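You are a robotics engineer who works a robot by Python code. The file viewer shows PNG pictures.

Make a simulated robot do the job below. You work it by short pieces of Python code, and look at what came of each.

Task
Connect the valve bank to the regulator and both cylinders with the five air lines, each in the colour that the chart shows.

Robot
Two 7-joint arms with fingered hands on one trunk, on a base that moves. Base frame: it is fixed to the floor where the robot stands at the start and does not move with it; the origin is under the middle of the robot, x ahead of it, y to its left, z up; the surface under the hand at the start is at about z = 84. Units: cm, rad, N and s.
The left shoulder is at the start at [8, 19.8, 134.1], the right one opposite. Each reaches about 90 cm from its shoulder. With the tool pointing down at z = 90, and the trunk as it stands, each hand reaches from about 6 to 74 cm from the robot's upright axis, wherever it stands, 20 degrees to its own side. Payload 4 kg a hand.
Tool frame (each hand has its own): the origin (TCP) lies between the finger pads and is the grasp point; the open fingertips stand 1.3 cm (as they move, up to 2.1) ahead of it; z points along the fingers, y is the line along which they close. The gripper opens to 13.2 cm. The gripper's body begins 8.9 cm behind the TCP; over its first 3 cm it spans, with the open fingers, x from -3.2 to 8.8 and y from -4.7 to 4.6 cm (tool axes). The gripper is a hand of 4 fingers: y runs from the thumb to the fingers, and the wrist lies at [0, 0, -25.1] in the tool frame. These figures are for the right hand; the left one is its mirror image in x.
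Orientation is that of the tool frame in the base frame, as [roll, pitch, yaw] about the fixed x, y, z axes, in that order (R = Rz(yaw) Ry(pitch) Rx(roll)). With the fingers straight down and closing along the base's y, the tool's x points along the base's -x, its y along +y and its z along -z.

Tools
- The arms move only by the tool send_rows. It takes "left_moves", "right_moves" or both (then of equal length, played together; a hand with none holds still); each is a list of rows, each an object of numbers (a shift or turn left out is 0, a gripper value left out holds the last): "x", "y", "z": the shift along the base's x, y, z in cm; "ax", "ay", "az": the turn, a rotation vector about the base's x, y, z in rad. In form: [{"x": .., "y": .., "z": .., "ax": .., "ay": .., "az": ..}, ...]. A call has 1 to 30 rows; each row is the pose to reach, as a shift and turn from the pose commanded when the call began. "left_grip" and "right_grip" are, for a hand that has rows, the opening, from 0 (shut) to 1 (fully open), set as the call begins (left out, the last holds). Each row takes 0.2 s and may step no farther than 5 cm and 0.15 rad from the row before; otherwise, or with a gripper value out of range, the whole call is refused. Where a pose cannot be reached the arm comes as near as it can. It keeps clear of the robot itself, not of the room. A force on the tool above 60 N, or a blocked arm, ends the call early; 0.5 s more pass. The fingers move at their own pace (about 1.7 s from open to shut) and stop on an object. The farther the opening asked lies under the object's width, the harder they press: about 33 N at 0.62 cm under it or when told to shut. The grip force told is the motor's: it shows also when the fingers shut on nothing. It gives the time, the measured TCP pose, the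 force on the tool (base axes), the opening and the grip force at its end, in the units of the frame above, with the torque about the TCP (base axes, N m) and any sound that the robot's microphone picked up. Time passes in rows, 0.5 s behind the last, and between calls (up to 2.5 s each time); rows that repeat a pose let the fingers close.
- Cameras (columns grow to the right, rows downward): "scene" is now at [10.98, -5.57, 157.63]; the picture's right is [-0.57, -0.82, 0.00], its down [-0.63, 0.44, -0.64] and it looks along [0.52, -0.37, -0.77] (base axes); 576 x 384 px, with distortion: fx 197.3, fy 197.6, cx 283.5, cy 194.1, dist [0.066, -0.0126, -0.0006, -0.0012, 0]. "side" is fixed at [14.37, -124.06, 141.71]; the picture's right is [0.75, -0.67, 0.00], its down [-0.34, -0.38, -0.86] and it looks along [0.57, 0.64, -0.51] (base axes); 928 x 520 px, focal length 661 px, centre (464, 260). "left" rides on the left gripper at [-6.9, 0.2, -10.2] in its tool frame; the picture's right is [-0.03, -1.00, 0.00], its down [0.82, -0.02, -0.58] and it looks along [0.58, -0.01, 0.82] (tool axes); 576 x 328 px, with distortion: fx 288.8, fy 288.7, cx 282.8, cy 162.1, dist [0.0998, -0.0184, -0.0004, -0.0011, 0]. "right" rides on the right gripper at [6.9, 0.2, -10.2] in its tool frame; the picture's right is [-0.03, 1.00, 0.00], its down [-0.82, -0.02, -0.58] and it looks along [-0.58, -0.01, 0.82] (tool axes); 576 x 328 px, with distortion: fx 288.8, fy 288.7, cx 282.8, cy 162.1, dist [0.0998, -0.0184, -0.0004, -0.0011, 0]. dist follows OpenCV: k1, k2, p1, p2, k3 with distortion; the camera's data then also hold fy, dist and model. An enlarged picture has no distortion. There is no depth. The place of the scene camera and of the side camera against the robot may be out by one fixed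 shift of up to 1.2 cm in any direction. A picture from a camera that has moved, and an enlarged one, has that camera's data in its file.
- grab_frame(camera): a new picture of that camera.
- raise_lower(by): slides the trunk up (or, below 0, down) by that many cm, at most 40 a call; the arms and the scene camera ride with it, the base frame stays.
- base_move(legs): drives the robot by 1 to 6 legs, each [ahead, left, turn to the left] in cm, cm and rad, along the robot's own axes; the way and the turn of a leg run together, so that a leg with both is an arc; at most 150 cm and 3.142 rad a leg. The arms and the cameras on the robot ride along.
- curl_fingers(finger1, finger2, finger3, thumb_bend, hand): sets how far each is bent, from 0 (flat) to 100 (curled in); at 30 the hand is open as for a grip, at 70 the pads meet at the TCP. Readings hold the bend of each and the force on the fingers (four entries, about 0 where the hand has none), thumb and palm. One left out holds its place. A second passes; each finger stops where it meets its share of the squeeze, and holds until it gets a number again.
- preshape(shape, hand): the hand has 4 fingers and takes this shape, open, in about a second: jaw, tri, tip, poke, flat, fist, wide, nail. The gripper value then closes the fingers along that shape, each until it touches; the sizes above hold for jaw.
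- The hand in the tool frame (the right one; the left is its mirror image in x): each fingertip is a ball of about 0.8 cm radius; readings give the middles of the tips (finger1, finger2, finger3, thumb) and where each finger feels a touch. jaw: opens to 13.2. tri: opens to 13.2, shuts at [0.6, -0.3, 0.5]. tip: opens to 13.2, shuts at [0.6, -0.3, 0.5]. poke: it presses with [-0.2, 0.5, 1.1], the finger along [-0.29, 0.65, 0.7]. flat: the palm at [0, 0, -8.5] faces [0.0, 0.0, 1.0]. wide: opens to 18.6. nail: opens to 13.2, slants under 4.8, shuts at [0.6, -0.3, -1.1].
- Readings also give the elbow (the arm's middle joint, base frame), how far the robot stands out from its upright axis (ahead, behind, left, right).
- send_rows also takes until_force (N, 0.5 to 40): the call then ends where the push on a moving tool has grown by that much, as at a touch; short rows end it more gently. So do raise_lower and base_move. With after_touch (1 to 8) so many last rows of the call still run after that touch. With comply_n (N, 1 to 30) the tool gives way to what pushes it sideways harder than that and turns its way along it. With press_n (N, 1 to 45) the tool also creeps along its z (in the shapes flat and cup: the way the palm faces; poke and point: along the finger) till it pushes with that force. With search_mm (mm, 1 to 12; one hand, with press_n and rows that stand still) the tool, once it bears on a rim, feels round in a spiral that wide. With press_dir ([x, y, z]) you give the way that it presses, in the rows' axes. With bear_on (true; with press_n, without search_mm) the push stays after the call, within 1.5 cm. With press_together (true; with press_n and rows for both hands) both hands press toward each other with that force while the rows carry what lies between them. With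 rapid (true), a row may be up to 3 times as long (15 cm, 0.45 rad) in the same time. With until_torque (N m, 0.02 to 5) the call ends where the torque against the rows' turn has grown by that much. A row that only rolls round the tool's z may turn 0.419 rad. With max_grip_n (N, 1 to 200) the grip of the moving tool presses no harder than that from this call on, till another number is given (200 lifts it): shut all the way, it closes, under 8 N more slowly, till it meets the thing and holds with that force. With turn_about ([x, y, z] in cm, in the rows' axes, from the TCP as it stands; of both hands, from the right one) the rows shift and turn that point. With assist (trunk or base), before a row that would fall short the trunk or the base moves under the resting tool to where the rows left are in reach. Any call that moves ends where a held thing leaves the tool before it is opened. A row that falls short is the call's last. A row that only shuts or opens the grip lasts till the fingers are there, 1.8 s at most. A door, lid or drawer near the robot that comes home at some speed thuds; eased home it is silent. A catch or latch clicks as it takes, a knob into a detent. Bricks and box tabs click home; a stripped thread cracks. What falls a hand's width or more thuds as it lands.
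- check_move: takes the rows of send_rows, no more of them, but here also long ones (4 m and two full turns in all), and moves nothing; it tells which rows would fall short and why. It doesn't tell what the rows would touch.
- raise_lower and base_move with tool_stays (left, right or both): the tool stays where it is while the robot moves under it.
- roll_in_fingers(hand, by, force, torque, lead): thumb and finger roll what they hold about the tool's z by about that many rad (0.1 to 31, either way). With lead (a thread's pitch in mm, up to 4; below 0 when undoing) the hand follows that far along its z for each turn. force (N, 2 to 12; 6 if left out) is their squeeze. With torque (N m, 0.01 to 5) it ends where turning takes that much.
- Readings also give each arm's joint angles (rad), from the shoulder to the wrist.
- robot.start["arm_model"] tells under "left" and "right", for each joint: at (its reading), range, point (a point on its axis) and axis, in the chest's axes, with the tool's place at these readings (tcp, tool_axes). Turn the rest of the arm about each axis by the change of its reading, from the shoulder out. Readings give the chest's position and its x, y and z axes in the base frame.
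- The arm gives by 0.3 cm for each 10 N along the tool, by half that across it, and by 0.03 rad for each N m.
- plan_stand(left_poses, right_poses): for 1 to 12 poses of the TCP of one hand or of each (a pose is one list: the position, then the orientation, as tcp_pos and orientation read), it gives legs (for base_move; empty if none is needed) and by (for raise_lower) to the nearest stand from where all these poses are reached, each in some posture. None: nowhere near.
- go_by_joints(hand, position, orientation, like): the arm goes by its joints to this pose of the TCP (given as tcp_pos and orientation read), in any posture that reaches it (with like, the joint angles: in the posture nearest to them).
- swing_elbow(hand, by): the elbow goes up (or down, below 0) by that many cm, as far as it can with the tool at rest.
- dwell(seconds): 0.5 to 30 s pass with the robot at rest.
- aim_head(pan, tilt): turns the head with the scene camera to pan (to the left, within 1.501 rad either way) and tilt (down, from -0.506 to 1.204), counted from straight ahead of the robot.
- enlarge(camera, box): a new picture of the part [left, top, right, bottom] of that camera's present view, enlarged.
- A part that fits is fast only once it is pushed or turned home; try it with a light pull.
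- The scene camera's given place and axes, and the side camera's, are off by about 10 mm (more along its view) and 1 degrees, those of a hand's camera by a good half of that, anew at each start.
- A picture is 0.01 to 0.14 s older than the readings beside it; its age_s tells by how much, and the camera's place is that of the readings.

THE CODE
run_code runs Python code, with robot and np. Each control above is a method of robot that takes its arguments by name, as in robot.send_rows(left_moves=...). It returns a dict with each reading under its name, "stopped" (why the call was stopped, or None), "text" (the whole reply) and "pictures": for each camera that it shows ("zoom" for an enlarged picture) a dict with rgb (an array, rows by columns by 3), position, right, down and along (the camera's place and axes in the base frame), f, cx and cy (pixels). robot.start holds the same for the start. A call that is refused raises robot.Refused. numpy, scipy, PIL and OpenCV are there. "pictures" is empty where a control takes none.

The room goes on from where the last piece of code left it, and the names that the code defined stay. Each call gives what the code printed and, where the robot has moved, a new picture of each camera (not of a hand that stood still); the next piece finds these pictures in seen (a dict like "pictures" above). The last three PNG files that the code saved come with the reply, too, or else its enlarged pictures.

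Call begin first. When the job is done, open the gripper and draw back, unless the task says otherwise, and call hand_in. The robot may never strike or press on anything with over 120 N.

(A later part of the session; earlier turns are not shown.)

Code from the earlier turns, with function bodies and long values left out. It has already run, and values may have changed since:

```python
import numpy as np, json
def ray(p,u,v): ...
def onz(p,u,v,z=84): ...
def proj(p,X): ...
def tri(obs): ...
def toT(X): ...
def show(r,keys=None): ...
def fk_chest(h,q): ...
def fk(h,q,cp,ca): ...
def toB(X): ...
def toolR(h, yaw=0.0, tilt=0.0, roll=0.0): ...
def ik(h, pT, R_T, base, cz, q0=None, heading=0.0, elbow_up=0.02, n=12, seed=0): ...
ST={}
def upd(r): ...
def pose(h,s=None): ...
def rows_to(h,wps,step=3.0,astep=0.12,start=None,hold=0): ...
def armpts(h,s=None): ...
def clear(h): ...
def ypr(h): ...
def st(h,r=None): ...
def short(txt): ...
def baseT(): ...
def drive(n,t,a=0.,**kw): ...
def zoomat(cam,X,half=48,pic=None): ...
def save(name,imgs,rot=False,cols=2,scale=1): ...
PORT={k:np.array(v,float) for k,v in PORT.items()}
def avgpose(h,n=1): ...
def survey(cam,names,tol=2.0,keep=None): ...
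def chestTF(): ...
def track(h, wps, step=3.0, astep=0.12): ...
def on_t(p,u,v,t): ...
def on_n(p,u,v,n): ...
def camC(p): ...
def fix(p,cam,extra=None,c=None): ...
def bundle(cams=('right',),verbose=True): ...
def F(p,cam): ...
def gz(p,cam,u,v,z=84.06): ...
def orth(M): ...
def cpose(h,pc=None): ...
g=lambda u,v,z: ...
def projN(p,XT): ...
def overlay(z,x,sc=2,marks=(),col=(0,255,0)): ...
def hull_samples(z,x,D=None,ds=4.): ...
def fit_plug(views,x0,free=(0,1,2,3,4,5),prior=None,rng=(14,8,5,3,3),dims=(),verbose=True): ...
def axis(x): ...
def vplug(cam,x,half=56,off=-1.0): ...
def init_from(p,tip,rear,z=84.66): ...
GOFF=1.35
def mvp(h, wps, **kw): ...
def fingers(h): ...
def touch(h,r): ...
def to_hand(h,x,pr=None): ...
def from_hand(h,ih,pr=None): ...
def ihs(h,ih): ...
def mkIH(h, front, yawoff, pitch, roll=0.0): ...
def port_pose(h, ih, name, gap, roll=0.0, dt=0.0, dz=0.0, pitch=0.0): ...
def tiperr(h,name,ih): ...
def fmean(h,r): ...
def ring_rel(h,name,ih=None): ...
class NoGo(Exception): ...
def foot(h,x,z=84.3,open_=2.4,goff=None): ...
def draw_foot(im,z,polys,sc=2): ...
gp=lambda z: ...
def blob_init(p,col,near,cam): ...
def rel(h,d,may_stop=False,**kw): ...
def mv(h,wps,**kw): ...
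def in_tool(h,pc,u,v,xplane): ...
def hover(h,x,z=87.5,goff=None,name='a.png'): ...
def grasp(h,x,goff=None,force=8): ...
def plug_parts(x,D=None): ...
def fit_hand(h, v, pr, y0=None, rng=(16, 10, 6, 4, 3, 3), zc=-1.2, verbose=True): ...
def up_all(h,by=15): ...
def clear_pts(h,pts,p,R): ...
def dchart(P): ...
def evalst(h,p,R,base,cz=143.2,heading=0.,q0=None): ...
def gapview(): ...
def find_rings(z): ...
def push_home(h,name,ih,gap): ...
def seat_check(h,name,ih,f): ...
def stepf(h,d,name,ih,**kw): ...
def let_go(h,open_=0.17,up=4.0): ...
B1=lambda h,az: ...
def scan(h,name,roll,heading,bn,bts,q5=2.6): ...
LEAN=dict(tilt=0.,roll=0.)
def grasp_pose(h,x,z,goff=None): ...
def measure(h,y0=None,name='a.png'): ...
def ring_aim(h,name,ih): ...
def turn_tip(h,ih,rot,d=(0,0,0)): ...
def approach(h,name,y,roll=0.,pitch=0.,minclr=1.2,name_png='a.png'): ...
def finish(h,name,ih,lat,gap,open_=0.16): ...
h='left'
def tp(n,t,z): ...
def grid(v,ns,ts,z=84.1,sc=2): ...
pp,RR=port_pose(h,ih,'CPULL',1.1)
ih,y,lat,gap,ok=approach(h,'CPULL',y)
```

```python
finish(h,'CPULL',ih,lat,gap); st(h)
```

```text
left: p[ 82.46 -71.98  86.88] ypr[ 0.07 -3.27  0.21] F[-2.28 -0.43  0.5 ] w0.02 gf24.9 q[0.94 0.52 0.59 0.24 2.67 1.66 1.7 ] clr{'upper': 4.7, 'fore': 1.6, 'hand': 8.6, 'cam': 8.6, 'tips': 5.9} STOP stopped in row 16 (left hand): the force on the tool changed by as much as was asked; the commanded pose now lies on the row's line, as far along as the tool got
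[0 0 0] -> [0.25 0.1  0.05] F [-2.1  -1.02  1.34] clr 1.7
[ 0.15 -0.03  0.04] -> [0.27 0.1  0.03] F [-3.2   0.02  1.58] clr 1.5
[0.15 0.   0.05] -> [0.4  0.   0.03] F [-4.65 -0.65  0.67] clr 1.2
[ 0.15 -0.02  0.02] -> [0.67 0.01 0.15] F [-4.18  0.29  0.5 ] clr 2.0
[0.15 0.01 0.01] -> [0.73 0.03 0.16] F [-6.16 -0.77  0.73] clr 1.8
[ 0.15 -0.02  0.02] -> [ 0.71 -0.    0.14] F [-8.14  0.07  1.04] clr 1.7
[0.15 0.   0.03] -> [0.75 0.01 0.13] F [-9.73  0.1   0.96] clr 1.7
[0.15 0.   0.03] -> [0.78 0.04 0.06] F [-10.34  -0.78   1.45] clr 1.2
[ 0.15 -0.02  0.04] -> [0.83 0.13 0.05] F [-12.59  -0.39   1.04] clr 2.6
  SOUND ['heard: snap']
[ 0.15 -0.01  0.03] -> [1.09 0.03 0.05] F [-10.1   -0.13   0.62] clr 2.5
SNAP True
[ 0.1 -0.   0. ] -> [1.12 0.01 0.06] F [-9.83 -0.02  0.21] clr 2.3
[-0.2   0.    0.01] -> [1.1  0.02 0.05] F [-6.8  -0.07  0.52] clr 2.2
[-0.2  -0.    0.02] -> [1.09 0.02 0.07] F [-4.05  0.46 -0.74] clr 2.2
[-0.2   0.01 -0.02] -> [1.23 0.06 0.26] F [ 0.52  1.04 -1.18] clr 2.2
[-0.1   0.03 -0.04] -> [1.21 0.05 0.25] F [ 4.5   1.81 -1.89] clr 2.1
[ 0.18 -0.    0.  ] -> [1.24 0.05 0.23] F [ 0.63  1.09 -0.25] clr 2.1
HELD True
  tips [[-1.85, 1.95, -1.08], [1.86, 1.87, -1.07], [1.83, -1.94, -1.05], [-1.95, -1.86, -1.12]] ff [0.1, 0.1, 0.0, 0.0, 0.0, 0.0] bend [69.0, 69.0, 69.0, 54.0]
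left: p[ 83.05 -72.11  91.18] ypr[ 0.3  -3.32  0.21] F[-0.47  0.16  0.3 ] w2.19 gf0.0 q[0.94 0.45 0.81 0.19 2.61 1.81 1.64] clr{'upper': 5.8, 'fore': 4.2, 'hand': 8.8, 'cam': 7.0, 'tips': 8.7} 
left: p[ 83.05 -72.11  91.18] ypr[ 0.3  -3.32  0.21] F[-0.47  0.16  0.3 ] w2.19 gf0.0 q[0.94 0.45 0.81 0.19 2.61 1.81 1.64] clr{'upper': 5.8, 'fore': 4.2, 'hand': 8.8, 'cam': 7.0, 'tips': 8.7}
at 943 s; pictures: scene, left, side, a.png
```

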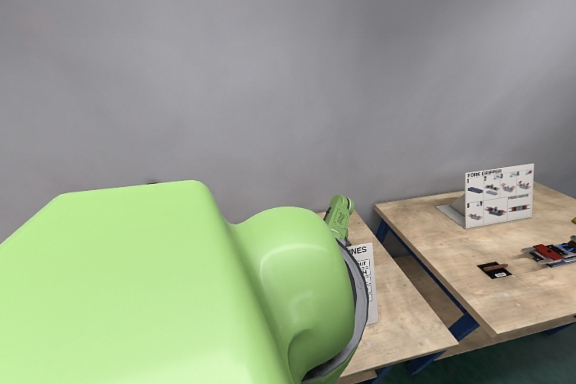

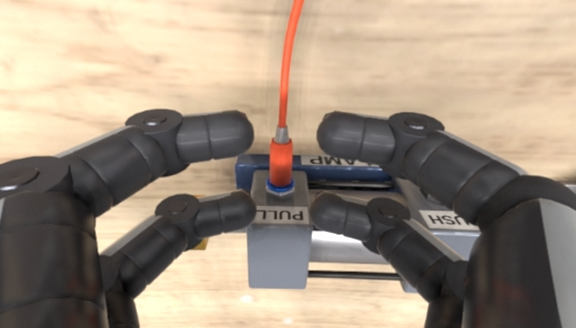

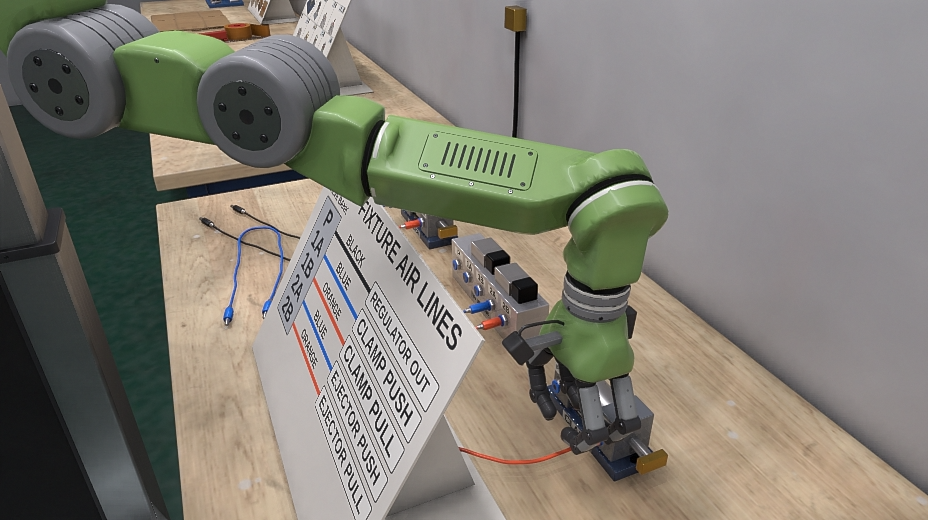

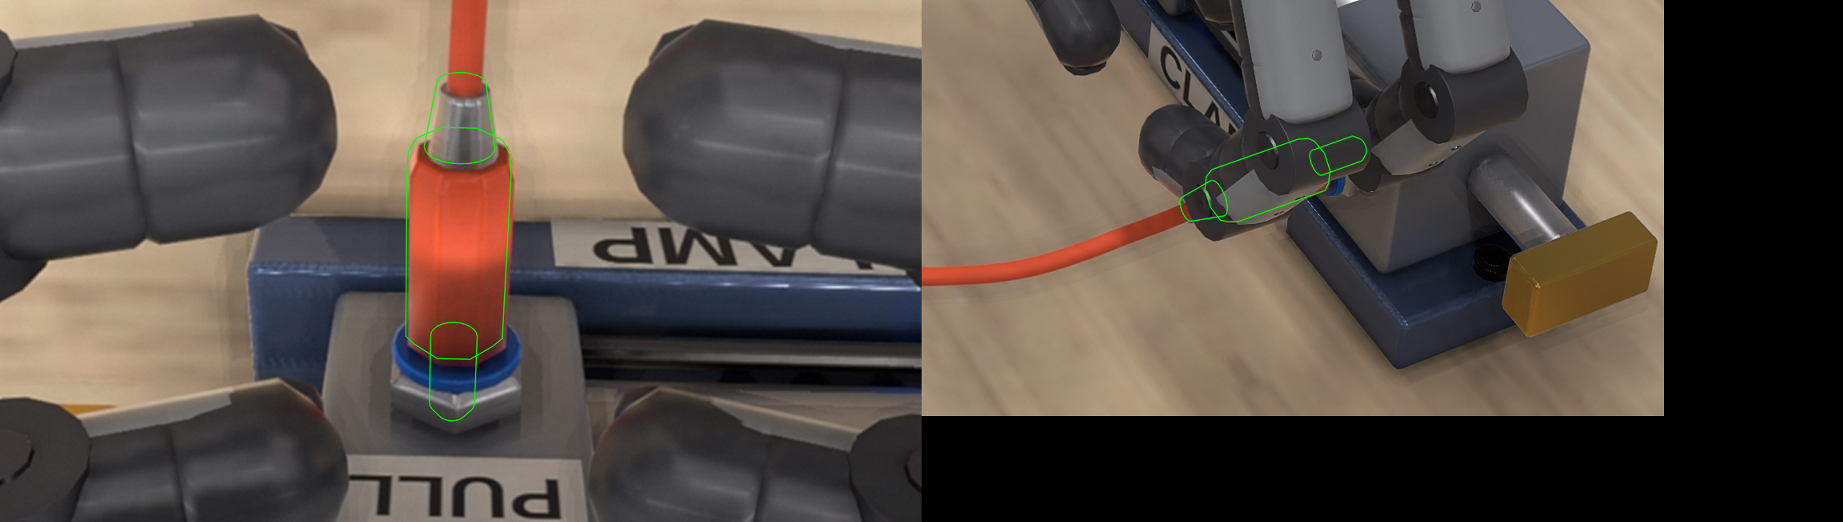

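```python
mv(h,[([85,-71.5,96],None),([87,-70,106],toolR(h,0))],step=1.5,until_force=5)
drive(19.5,12,-np.pi/2); st(h)
mv(h,[([80,-20,101],toolR(h,np.radians(-87)))],grip=0.8)
pl=robot.grab_frame(camera='left')['pictures']['left']; v=F(pl,'left')
save('a.png',[grid(v,range(60,100,5),range(-50,-5,5))])
```

```text
left: p[ 87.09 -69.97 105.89] ypr[ 0.3  -0.23 -0.55] F[-0.16  0.16  0.6 ] w2.19 gf0.1 q[1.   0.48 1.13 0.12 2.41 2.15 1.41] clr{'upper': 11.5, 'fore': 13.5, 'hand': 12.3, 'cam': 9.2, 'tips': 13.8} 
base [19.52 12.02 -1.57] None
left: p[ 85.91 -25.34 105.97] ypr[ 0.98 -0.11 -0.15] F[ 0.32  0.95 -0.1 ] w2.19 gf0.1 q[1.   0.48 1.13 0.12 2.4  2.15 1.4 ] clr{'upper': 24.5, 'fore': 22.0, 'hand': 14.0, 'cam': 12.1, 'tips': 15.4} 
left: p[ 80.04 -20.11 101.1 ] ypr[-87.02   0.11  -0.15] F[0.67 0.53 0.7 ] w10.5 gf0.0 q[ 1.03  0.01  1.61  0.02  2.48  2.   -0.08] clr{'upper': 29.2, 'fore': 20.5, 'hand': 12.9, 'cam': 22.3, 'tips': 14.9}
at 956 s; pictures: scene, right, left, side, a.png
```

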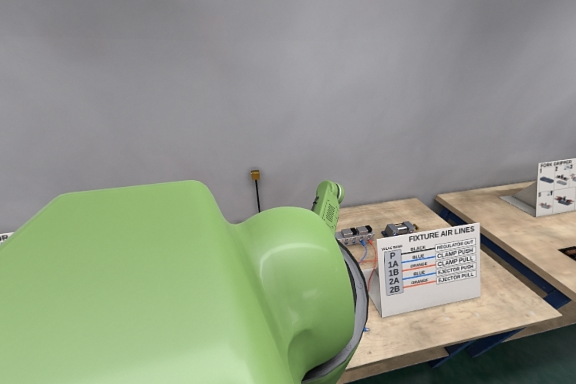

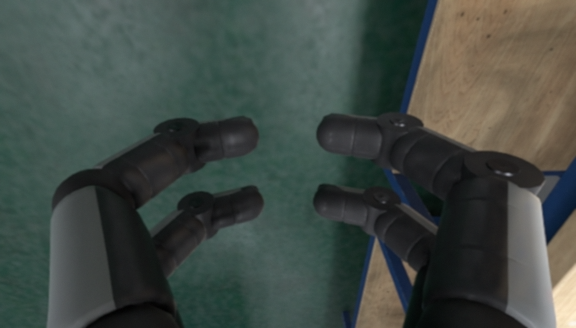

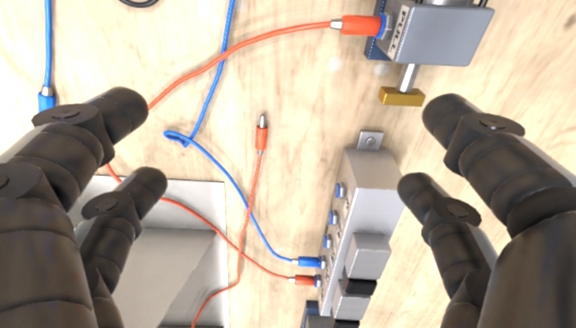

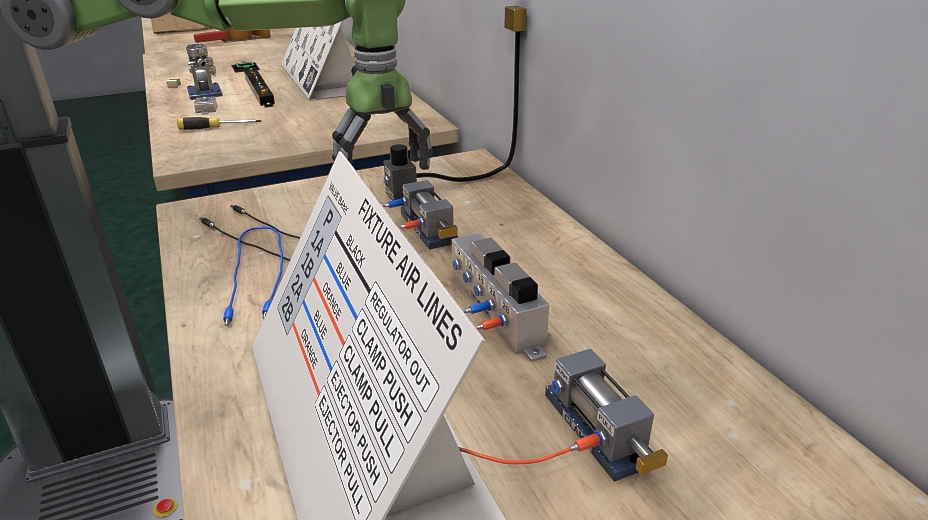

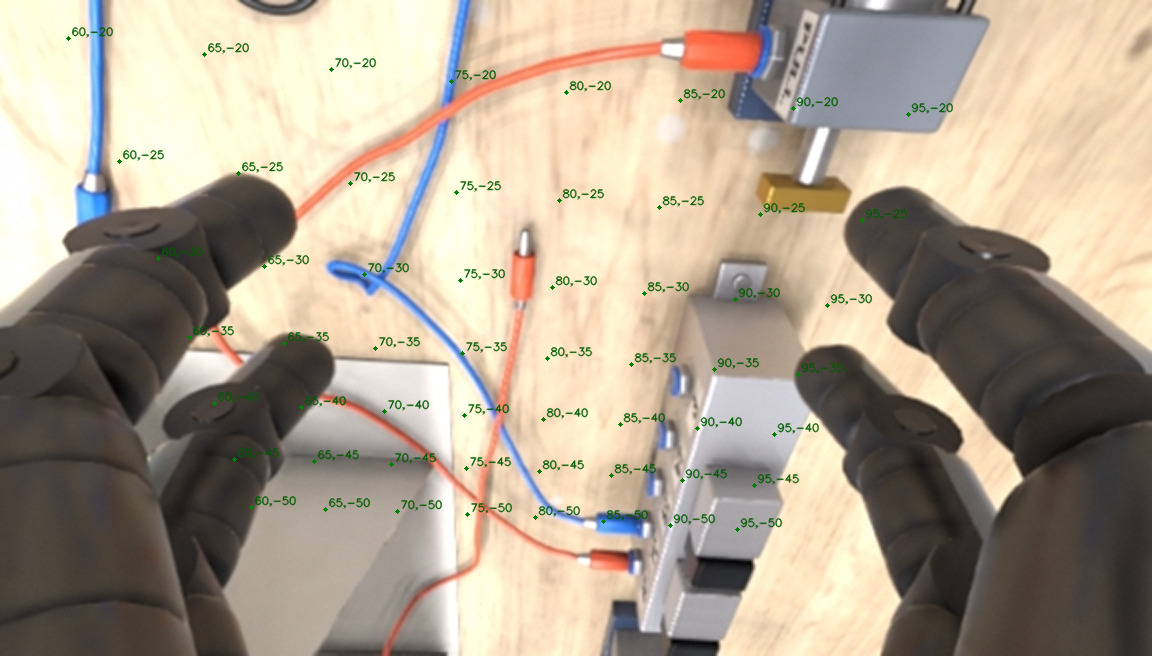

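```python
xo=init_from(v,(526/2,230/2),(519/2,310/2)); print(xo)
mv(h,[([80,-12,104],toolR(h,np.radians(-60)))],grip=0.19,quiet=True)
drive(2,8,-np.pi/2)
mv(h,[([56,2,103],toolR(h,np.radians(-60)))])
st('right'); print(ST['stands out'],ST['chest position'])
```

```text
len 4.85
[ 78.45 -27.8   84.66   1.53   0.     0.  ]
base [ 2.47  8.07 -1.56] None
left: p[ 56.24   1.89 102.65] ypr[-59.98   0.06  -0.15] F[ 0.22 -0.03 -0.4 ] w2.39 gf0.1 q[ 1.63 -0.72  1.68  0.96  2.19  2.47 -0.49] clr{'upper': 46.8, 'fore': 39.7, 'hand': 33.7, 'cam': 44.3, 'tips': 34.6} 
right: p[ -5.76 -40.21  93.99] ypr[-89.98   0.    -0.15] F[0.16 0.79 0.6 ] w2.33 gf0.0 q[-0.29 -0.08  0.74  1.25  2.2   2.45  0.92] clr{'upper': 70.1, 'fore': 66.4, 'hand': 58.1, 'cam': 61.8, 'tips': 58.2} 
[54.1, 27.5, 62.0, 28.1] [4.18, 6.91, 140.42]
at 962 s; pictures: scene, right, left, side
```

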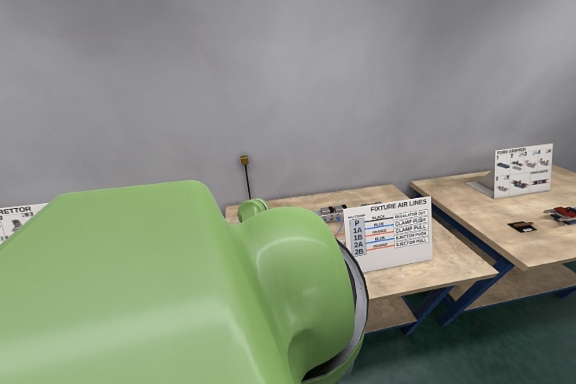

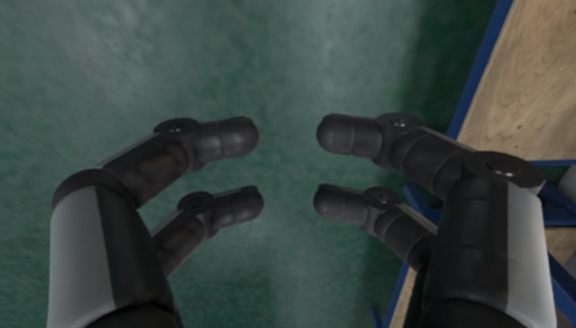

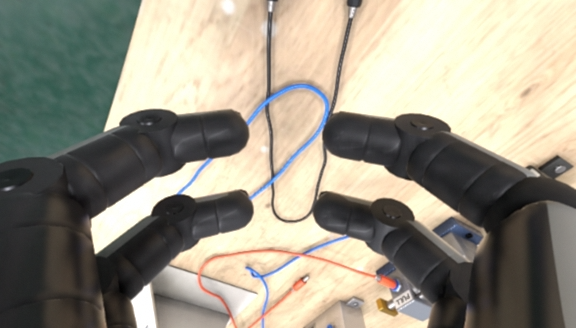

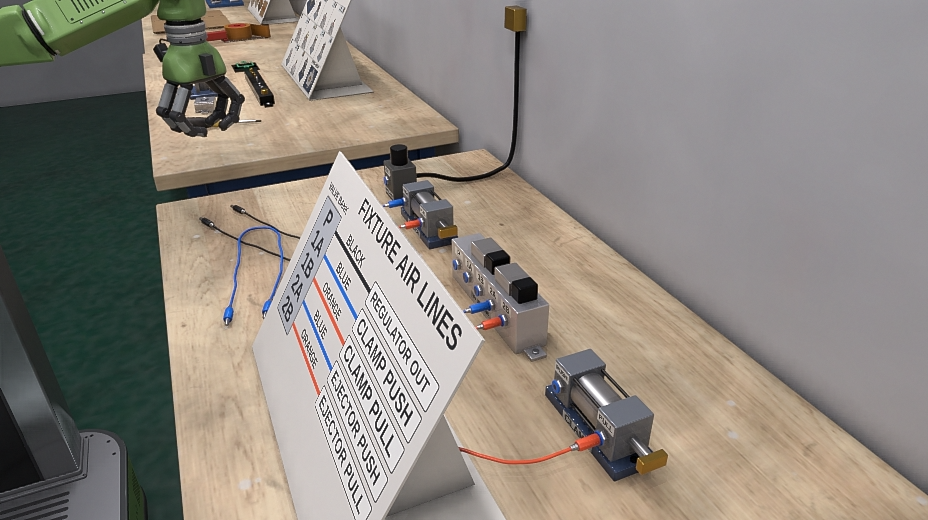

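```python
p,R=pose('right'); mv('right',[(p+[0,0,7],None)])
b=baseT(); drive(b[0],b[1],0.0)
upd(robot.aim_head(pan=-0.3,tilt=0.9))
drive(21.5,0,0.0); st('right'); st('left'); print(ST['stands out'],ST['chest position'])
```

```text
right: p[ -5.9  -40.13 100.99] ypr[-89.98   0.    -0.15] F[0.63 0.31 0.1 ] w2.33 gf0.1 q[-0.29 -0.15  1.02  1.14  2.    2.7   0.72] clr{'upper': 71.4, 'fore': 70.1, 'hand': 60.7, 'cam': 64.6, 'tips': 60.0} 
base [1.71 7.81 0.  ] None
base [20.84 -0.09 -0.  ] None
right: p[ 69.49  -7.81 100.96] ypr[-0.25 -0.17  0.03] F[ 0.6  -0.23 -0.5 ] w2.33 gf0.1 q[-0.29 -0.15  1.02  1.14  2.    2.7   0.72] clr{'upper': 25.3, 'fore': 25.1, 'hand': 22.0, 'cam': 26.0, 'tips': 24.0} 
left: p[ 27.47  54.44 102.68] ypr[29.75 -0.06  0.03] F[ 0.54 -0.04 -0.9 ] w2.39 gf0.1 q[ 1.63 -0.7   1.62  1.    2.17  2.48 -0.5 ] clr{'upper': 54.7, 'fore': 77.9, 'hand': 91.8, 'cam': 94.2, 'tips': 92.3} 
[54.4, 27.5, 62.0, 28.2] [20.72, -6.48, 141.13]
at 972 s; pictures: scene, right, left, side
```

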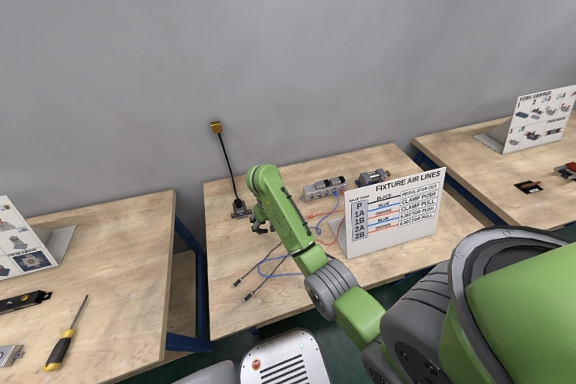

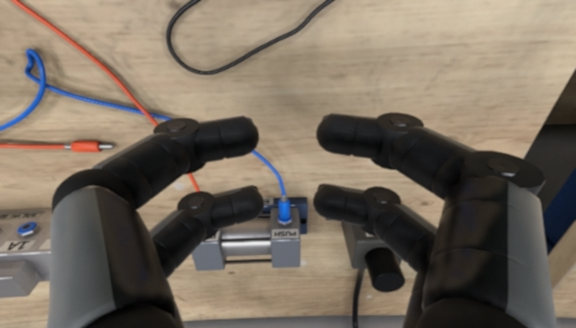

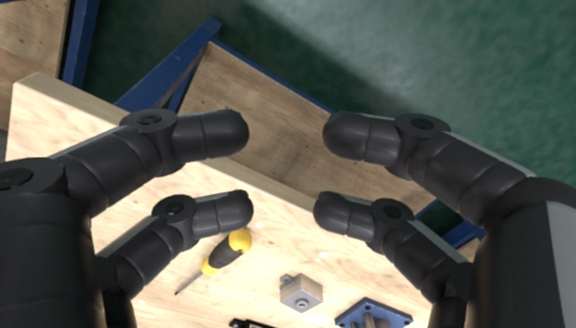

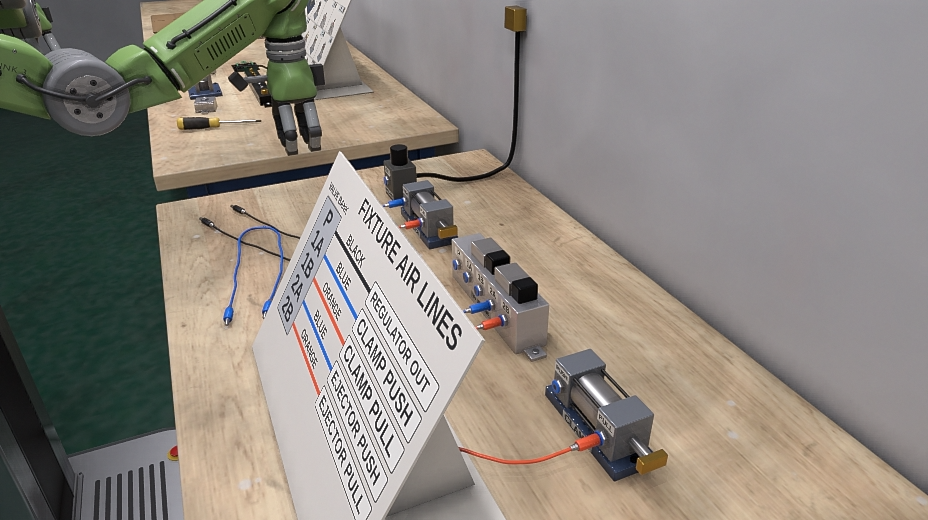

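```python
h='right'; x=xo.copy(); LEAN.update(tilt=0.0,roll=0.0)
pg,Rg=grasp_pose(h,x,84.0)
for bt in (0,5,10,15,20,25):
    o_=[]
    e,q,c=evalst(h,pg,Rg,(21.5,bt),cz=142,q0=[-0.3,0.3,0.8,0.3,2.5,1.8,0.0]); o_.append((float(e),min(c.values()),round(float(q[2]),2)))
    for roll in (-0.32,-0.45):
        R_=toolR(h,0,-0.05,roll); 
        for gap in (1.1,-1.5):
            p_=PORT['1B']-[gap+2.4,0,0]-R_@np.array([-1.8,0,-1.2])
            e,q,c=evalst(h,p_,R_,(21.5,bt),cz=142,q0=[-0.3,0.3,0.8,0.3,2.5,1.8,1.0]); o_.append((float(e),min(c.values()),round(float(q[2]),2)))
    print(bt,o_)
```

```text
0 [(0.0, 2.6, 0.79), (0.0, 3.3, 0.42), (0.4, 4.3, -0.21), (0.0, 4.6, 0.41), (0.44, 5.4, -0.21)]
5 [(0.0, 2.7, 0.67), (0.01, 4.5, 0.04), (1.38, 4.9, -0.21), (0.0, 4.7, 0.15), (1.24, 6.2, -0.21)]
10 [(0.0, 2.7, 0.46), (0.94, 4.5, -0.21), (2.66, 5.4, -0.21), (0.61, 4.7, -0.21), (2.35, 6.8, -0.21)]
15 [(0.01, 2.7, -0.21), (2.53, 4.7, -0.21), (4.21, 5.9, -0.21), (2.05, 4.7, -0.21), (3.76, 7.0, -0.21)]
20 [(1.76, 2.7, -0.21), (4.4, 3.7, -0.21), (6.04, 4.9, -0.21), (3.78, 4.7, -0.21), (5.45, 6.3, -0.21)]
25 [(3.77, 2.7, -0.21), (6.51, 3.0, -0.21), (8.11, 4.3, -0.21), (5.78, 4.6, -0.21), (7.41, 5.8, -0.21)]
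at 972 s; pictures: none, as the robot has not moved
```

```python
LEAN.update(tilt=-0.035,roll=0.0)
drive(21.8,-0.5,0.0)
pg,Rg=grasp_pose(h,x,93.0)
mv(h,[([78,-20,98],Rg),(pg,Rg)],step=2.5)
up_all(h)
x=hover(h,x); st(h)
```

```text
base [22.21 -0.34  0.  ] None
right: p[ 78.13 -30.97  92.98] ypr[87.48 -2.06  0.21] F[0.54 0.28 0.4 ] w2.33 gf0.1 q[ 0.21  0.13  0.85  0.68  2.42  2.05 -0.85] clr{'upper': 15.7, 'fore': 6.2, 'hand': 4.3, 'cam': 7.6, 'tips': 8.1} 
right: p[ 78.23 -30.76  92.97] ypr[87.59 -2.06  0.26] F[-0.5   0.26 -0.4 ] w2.33 gf0.0 q[ 0.21  0.13  1.22  0.06  2.59  1.69 -0.67] clr{'upper': 18.4, 'fore': 7.4, 'hand': 4.3, 'cam': 7.7, 'tips': 8.3} 
chest z 143.35
fit [ 78.42 -27.62  84.66] [88.27  0.    0.  ] n 106 med 0.35 {}
right: p[ 78.32 -30.97  87.5 ] ypr[87.48 -2.06  0.21] F[0.41 0.03 0.1 ] w2.42 gf0.0 q[ 0.21  0.17  1.03  0.17  2.62  1.64 -0.65] clr{'upper': 16.2, 'fore': 4.1, 'hand': 4.5, 'cam': 10.5, 'tips': 4.1}
at 983 s; pictures: scene, right, left, side, a.png
```

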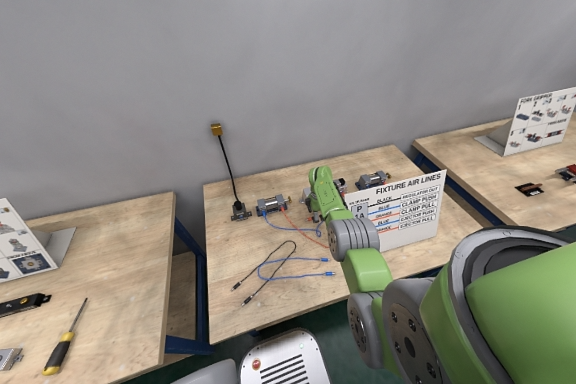

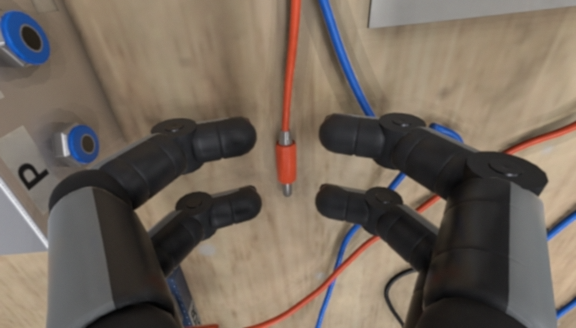

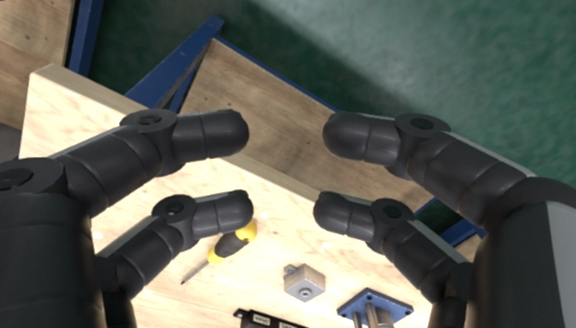

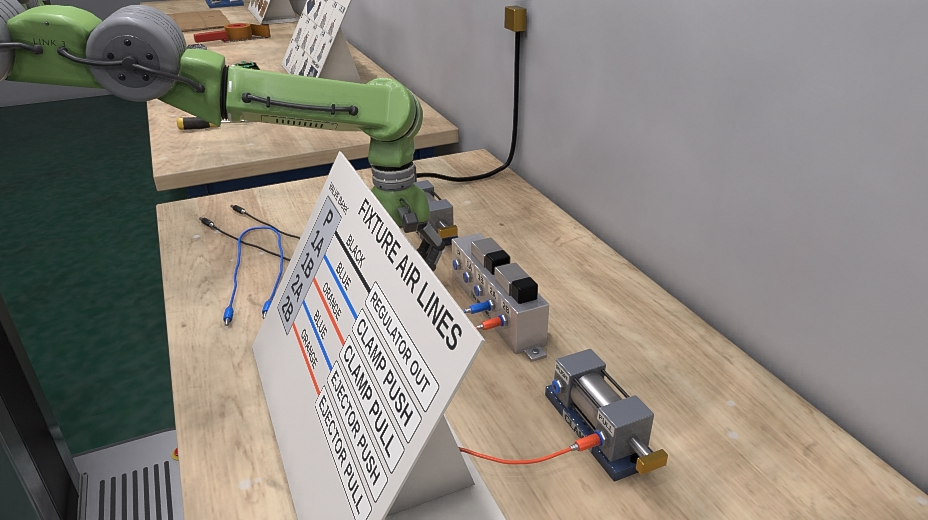

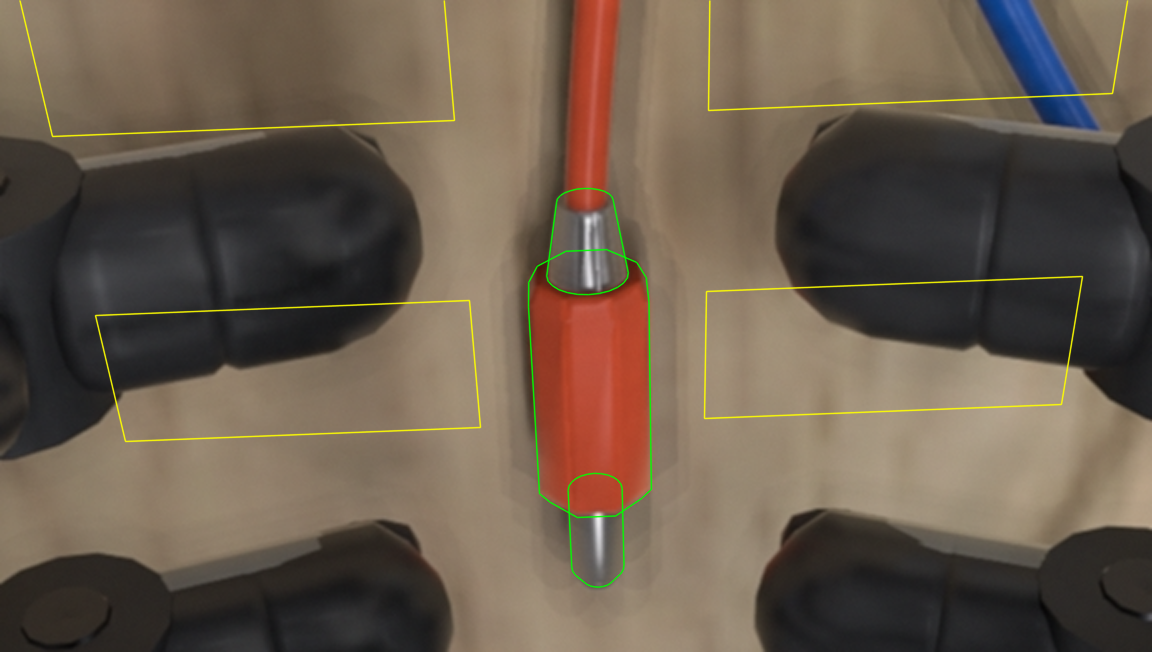

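```python
x=grasp(h,x); st(h)
ih,y,im=measure(h,[GOFF,0,0,0.08,0])
```

```text
fit [ 78.26 -27.67  84.66] [88.26  0.    0.  ] n 103 med 0.34 {}
last correction [-0.04 -0.03 -0.44]
right: p[ 78.4  -30.77  83.79] ypr[88.62 -2.01  0.26] F[ 0.22 -0.35  0.8 ] w2.43 gf0.1 q[ 0.2   0.23  0.87  0.21  2.65  1.56 -0.63] clr{'upper': 15.1, 'fore': 3.4, 'hand': 4.6, 'cam': 9.3, 'tips': 2.9} STOP stopped in row 9 (right hand): the force on the tool changed by as much as was asked; the commanded pose now lies on the row's line, as far along as the tool got
touch z 83.79
  tips [[1.89, 1.98, -1.12], [-1.79, 1.98, -1.11], [-1.75, -1.95, -1.03], [1.81, -1.94, -1.12]] ff [0.0, 0.0, 0.1, 0.0, 0.1, 0.0] bend [68.0, 68.0, 68.0, 52.0]
right: p[ 78.18 -30.68  83.64] ypr[88.51 -2.01  0.26] F[-0.31  0.63  2.1 ] w0.28 gf8.6 q[ 0.2   0.23  0.87  0.21  2.65  1.55 -0.62] clr{'upper': 15.1, 'fore': 3.4, 'hand': 4.7, 'cam': 9.1, 'tips': 2.8} 
  tips [[1.72, 0.54, -1.09], [-1.75, 1.08, -1.17], [-1.84, -1.24, -1.16], [1.9, -0.82, -1.06]] ff [0.2, 7.4, 8.1, 0.1, 0.1, 0.0] bend [76.0, 74.0, 73.0, 61.0]
   ['right_touch: [-, [-1.95, 0.64, -1.12], [-1.81, -0.71, -1.12], -]']
right: p[ 78.17 -30.7   85.83] ypr[88.51 -2.01  0.26] F[-0.31  0.63  0.  ] w0.08 gf15.9 q[ 0.2   0.18  0.96  0.22  2.62  1.63 -0.66] clr{'upper': 15.7, 'fore': 3.7, 'hand': 4.5, 'cam': 11.2, 'tips': 3.4} 
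  tips [[1.77, 0.27, -1.21], [-1.81, 1.03, -1.18], [-1.84, -1.24, -1.16], [1.77, -0.6, -1.17]] ff [0.0, 13.4, 13.5, 0.0, 0.0, 0.0] bend [77.0, 74.0, 73.0, 86.0]
   ['right_touch: [-, [-1.8, 0.5, -1.14], [-1.81, -0.64, -1.18], -]']
right: p[ 78.17 -30.7   85.83] ypr[88.51 -2.01  0.26] F[-0.31  0.63  0.  ] w0.08 gf15.9 q[ 0.2   0.18  0.96  0.22  2.62  1.63 -0.66] clr{'upper': 15.7, 'fore': 3.7, 'hand': 4.5, 'cam': 11.2, 'tips': 3.4} 
in hand: front [-3.05 -0.03 -1.16] tip [-4.25 -0.01 -1.12] yawoff 0.8 pitch -1.8 n 95 med 0.46
at 993 s; pictures: scene, right, side, a.png
```

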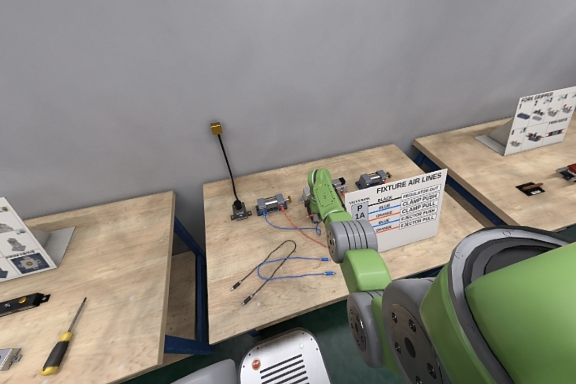

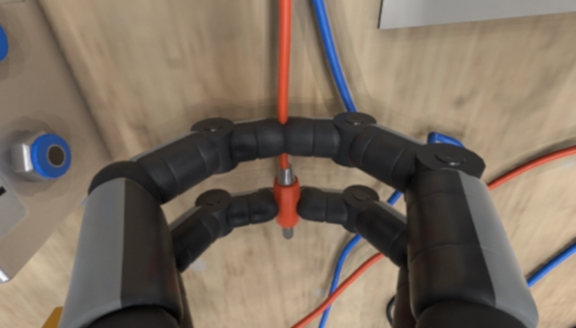

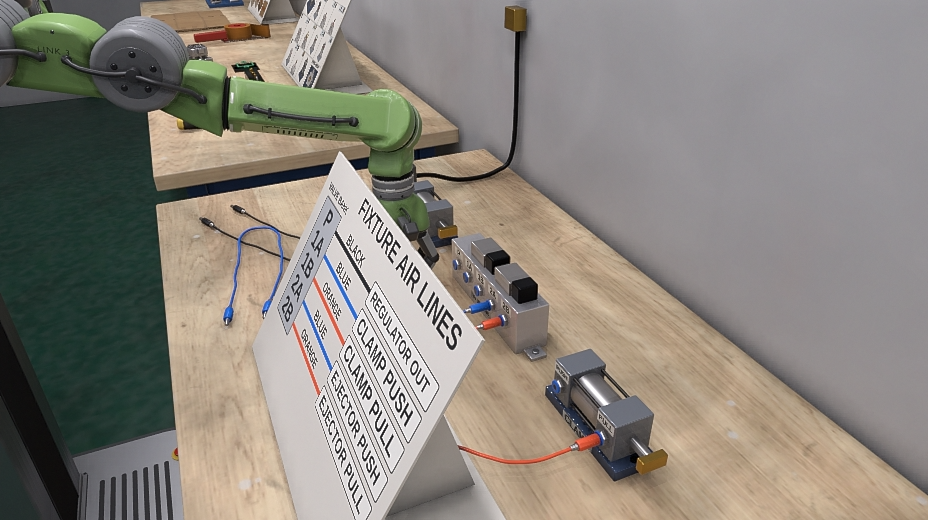

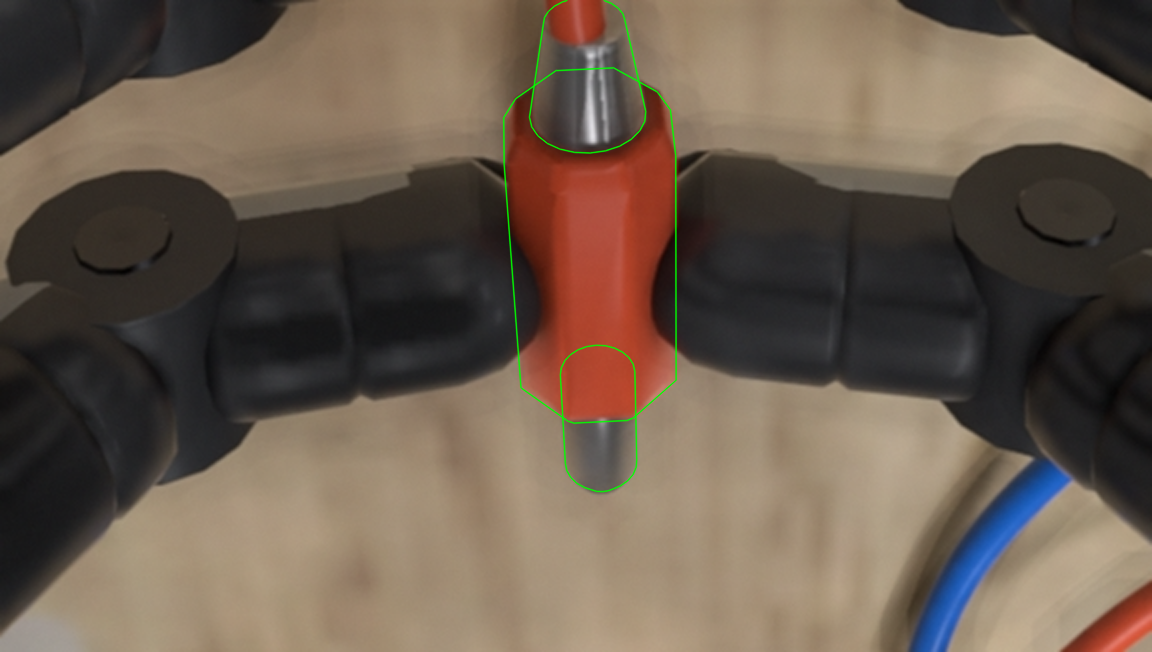

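```python
ROLL=-0.36
pp,RR=port_pose(h,ih,'1B',1.1,roll=ROLL); print(pp)
for g in (1.1,-1.6):
    a,b=port_pose(h,ih,'1B',g,roll=ROLL)
    for cz in (139,141,143): print(g,cz,evalst(h,a,b,baseT()[:2],cz=cz,q0=ST[h+'_joint angles']))
mv(h,[([79.5,-31,93],None),([81,-33,94],toolR(h,np.radians(45),-0.05,-0.15)),([81,-37,93.5],RR),(pp+[0,0,5],RR)],step=1.5,until_force=4)
print(ST['chest position'])
```

```text
[ 81.13 -40.91  86.87]
1.1 139 (np.float64(0.0), array([0.24, 0.37, 0.88, 0.05, 2.36, 1.44, 1.04]), {'upper': 13.2, 'fore': 2.3, 'hand': 5.5, 'cam': 7.2, 'tips': 4.6})
1.1 141 (np.float64(0.0), array([0.24, 0.42, 0.79, 0.05, 2.38, 1.38, 1.09]), {'upper': 13.4, 'fore': 2.5, 'hand': 5.5, 'cam': 7.2, 'tips': 4.6})
1.1 143 (np.float64(0.0), array([0.24, 0.48, 0.67, 0.05, 2.39, 1.32, 1.13]), {'upper': 13.6, 'fore': 2.8, 'hand': 5.5, 'cam': 7.2, 'tips': 4.6})
-1.6 139 (np.float64(0.0), array([0.22, 0.58, 0.64, 0.05, 2.37, 1.4 , 1.08]), {'upper': 11.2, 'fore': 3.3, 'hand': 8.1, 'cam': 9.6, 'tips': 7.0})
-1.6 141 (np.float64(0.0), array([0.22, 0.65, 0.51, 0.05, 2.39, 1.33, 1.13]), {'upper': 11.6, 'fore': 3.6, 'hand': 8.1, 'cam': 9.6, 'tips': 7.0})
-1.6 143 (np.float64(0.0), array([0.22, 0.76, 0.33, 0.05, 2.4 , 1.25, 1.19]), {'upper': 12.1, 'fore': 4.1, 'hand': 8.1, 'cam': 9.6, 'tips': 7.0})
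right: p[ 81.29 -41.01  91.91] ypr[ -0.31   1.49 -20.83] F[-0.73 -0.66 -1.  ] w0.07 gf15.9 q[0.24 0.29 0.79 0.46 2.27 1.72 0.85] clr{'upper': 13.5, 'fore': 4.1, 'hand': 5.5, 'cam': 5.0, 'tips': 7.9} 
[21.16, -7.25, 140.98]
at 1001 s; pictures: scene, right, side
```

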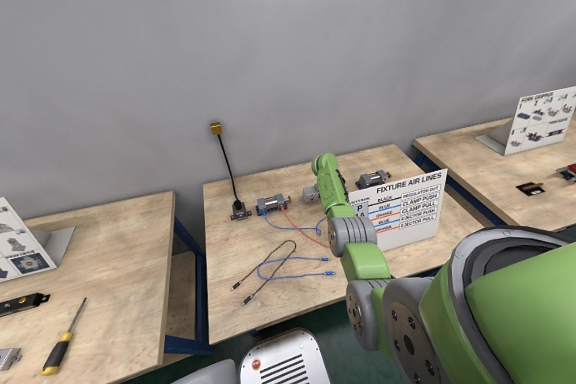

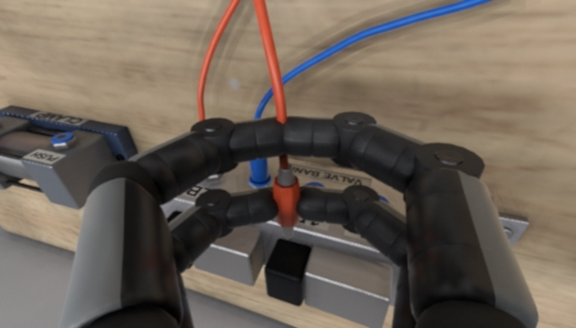

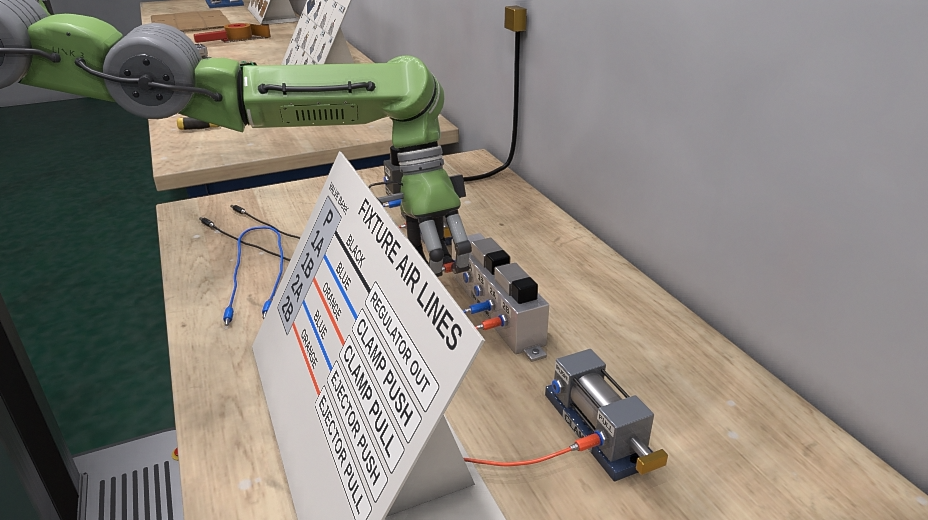

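```python
ROLL=-0.42
for bt in (2,4,6):
  for g in (1.1,-1.7):
    a,b=port_pose(h,ih,'1B',g,roll=ROLL)
    for cz in (140,142): 
        e,q,c=evalst(h,a,b,(22,bt),cz=cz,q0=ST[h+'_joint angles']); print(bt,g,cz,e,round(q[2],2),c['fore'],c['hand'])
drive(22,3.5,0.0,tool_stays=h)
pp,RR=port_pose(h,ih,'1B',1.1,roll=ROLL)
mv(h,[(pp+[0,0,4.5],RR)],step=1,quiet=True); upd(robot.swing_elbow(hand=h,by=8)); st(h); print(ST['chest position'])
ih,y,lat,gap,ok=approach(h,'1B',y,roll=ROLL); st(h); print(lat,gap,ok,ST['chest position'])
```

```text
2 1.1 140 0.0 0.77 3.6 6.0
2 1.1 142 0.0 0.65 3.8 6.0
2 -1.7 140 0.0 0.47 4.6 8.6
2 -1.7 142 0.0 0.27 5.0 8.6
4 1.1 140 0.0 0.72 4.0 6.0
4 1.1 142 0.0 0.59 4.1 6.0
4 -1.7 140 0.0 0.39 5.1 8.6
4 -1.7 142 0.0 0.1 5.6 8.6
6 1.1 140 0.0 0.66 4.3 6.0
6 1.1 142 0.0 0.52 4.4 6.0
6 -1.7 140 0.0 0.27 5.5 8.6
6 -1.7 142 0.01 -0.21 5.7 8.6
base [22.16  3.68 -0.  ] None
right: p[ 81.32 -40.81  91.34] ypr[ -0.37   1.89 -23.93] F[ 0.76 -0.39  0.  ] w0.07 gf15.9 q[0.28 0.39 0.74 0.25 2.3  1.49 0.98] clr{'upper': 15.7, 'fore': 5.5, 'hand': 5.6, 'cam': 5.4, 'tips': 7.5} 
[22.21, -3.57, 143.3]
in hand: front [-3.13 -0.03 -1.28] tip [-4.33 -0.01 -1.34] yawoff 0.8 pitch 3.2 n 93 med 0.50
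right: p[ 80.96 -40.88  86.73] ypr[ -2.43  -2.81 -24.16] F[ 0.06  0.13 -0.4 ] w0.07 gf15.9 q[0.27 0.69 0.32 0.22 2.28 1.44 1.08] clr{'upper': 12.9, 'fore': 4.6, 'hand': 7.8, 'cam': 7.9, 'tips': 4.4} 
in hand: front [-3.05 -0.03 -1.15] tip [-4.25 -0.01 -1.1 ] yawoff 0.8 pitch -2.4 n 89 med 0.42
ring gap 1.15 lateral [-0.   -0.17 -0.55] by pose only [-1.15 -0.11 -0.57] plug dir [-2.63 -5.33]
ring gap 1.09 lateral [-0.   -0.04  0.06] by pose only [-1.07 -0.03  0.08] plug dir [-2.66 -5.22]
right: p[ 81.1  -40.91  87.41] ypr[ -2.43  -2.81 -24.16] F[-0.61 -1.04  0.4 ] w0.07 gf15.9 q[0.27 0.66 0.36 0.22 2.27 1.46 1.06] clr{'upper': 13.1, 'fore': 4.8, 'hand': 7.8, 'cam': 7.7, 'tips': 4.9} 
[-0.   -0.04  0.06] 1.086386603133147 True [22.14, -3.52, 142.13]
at 1010 s; pictures: scene, right, left, side, a.png
```

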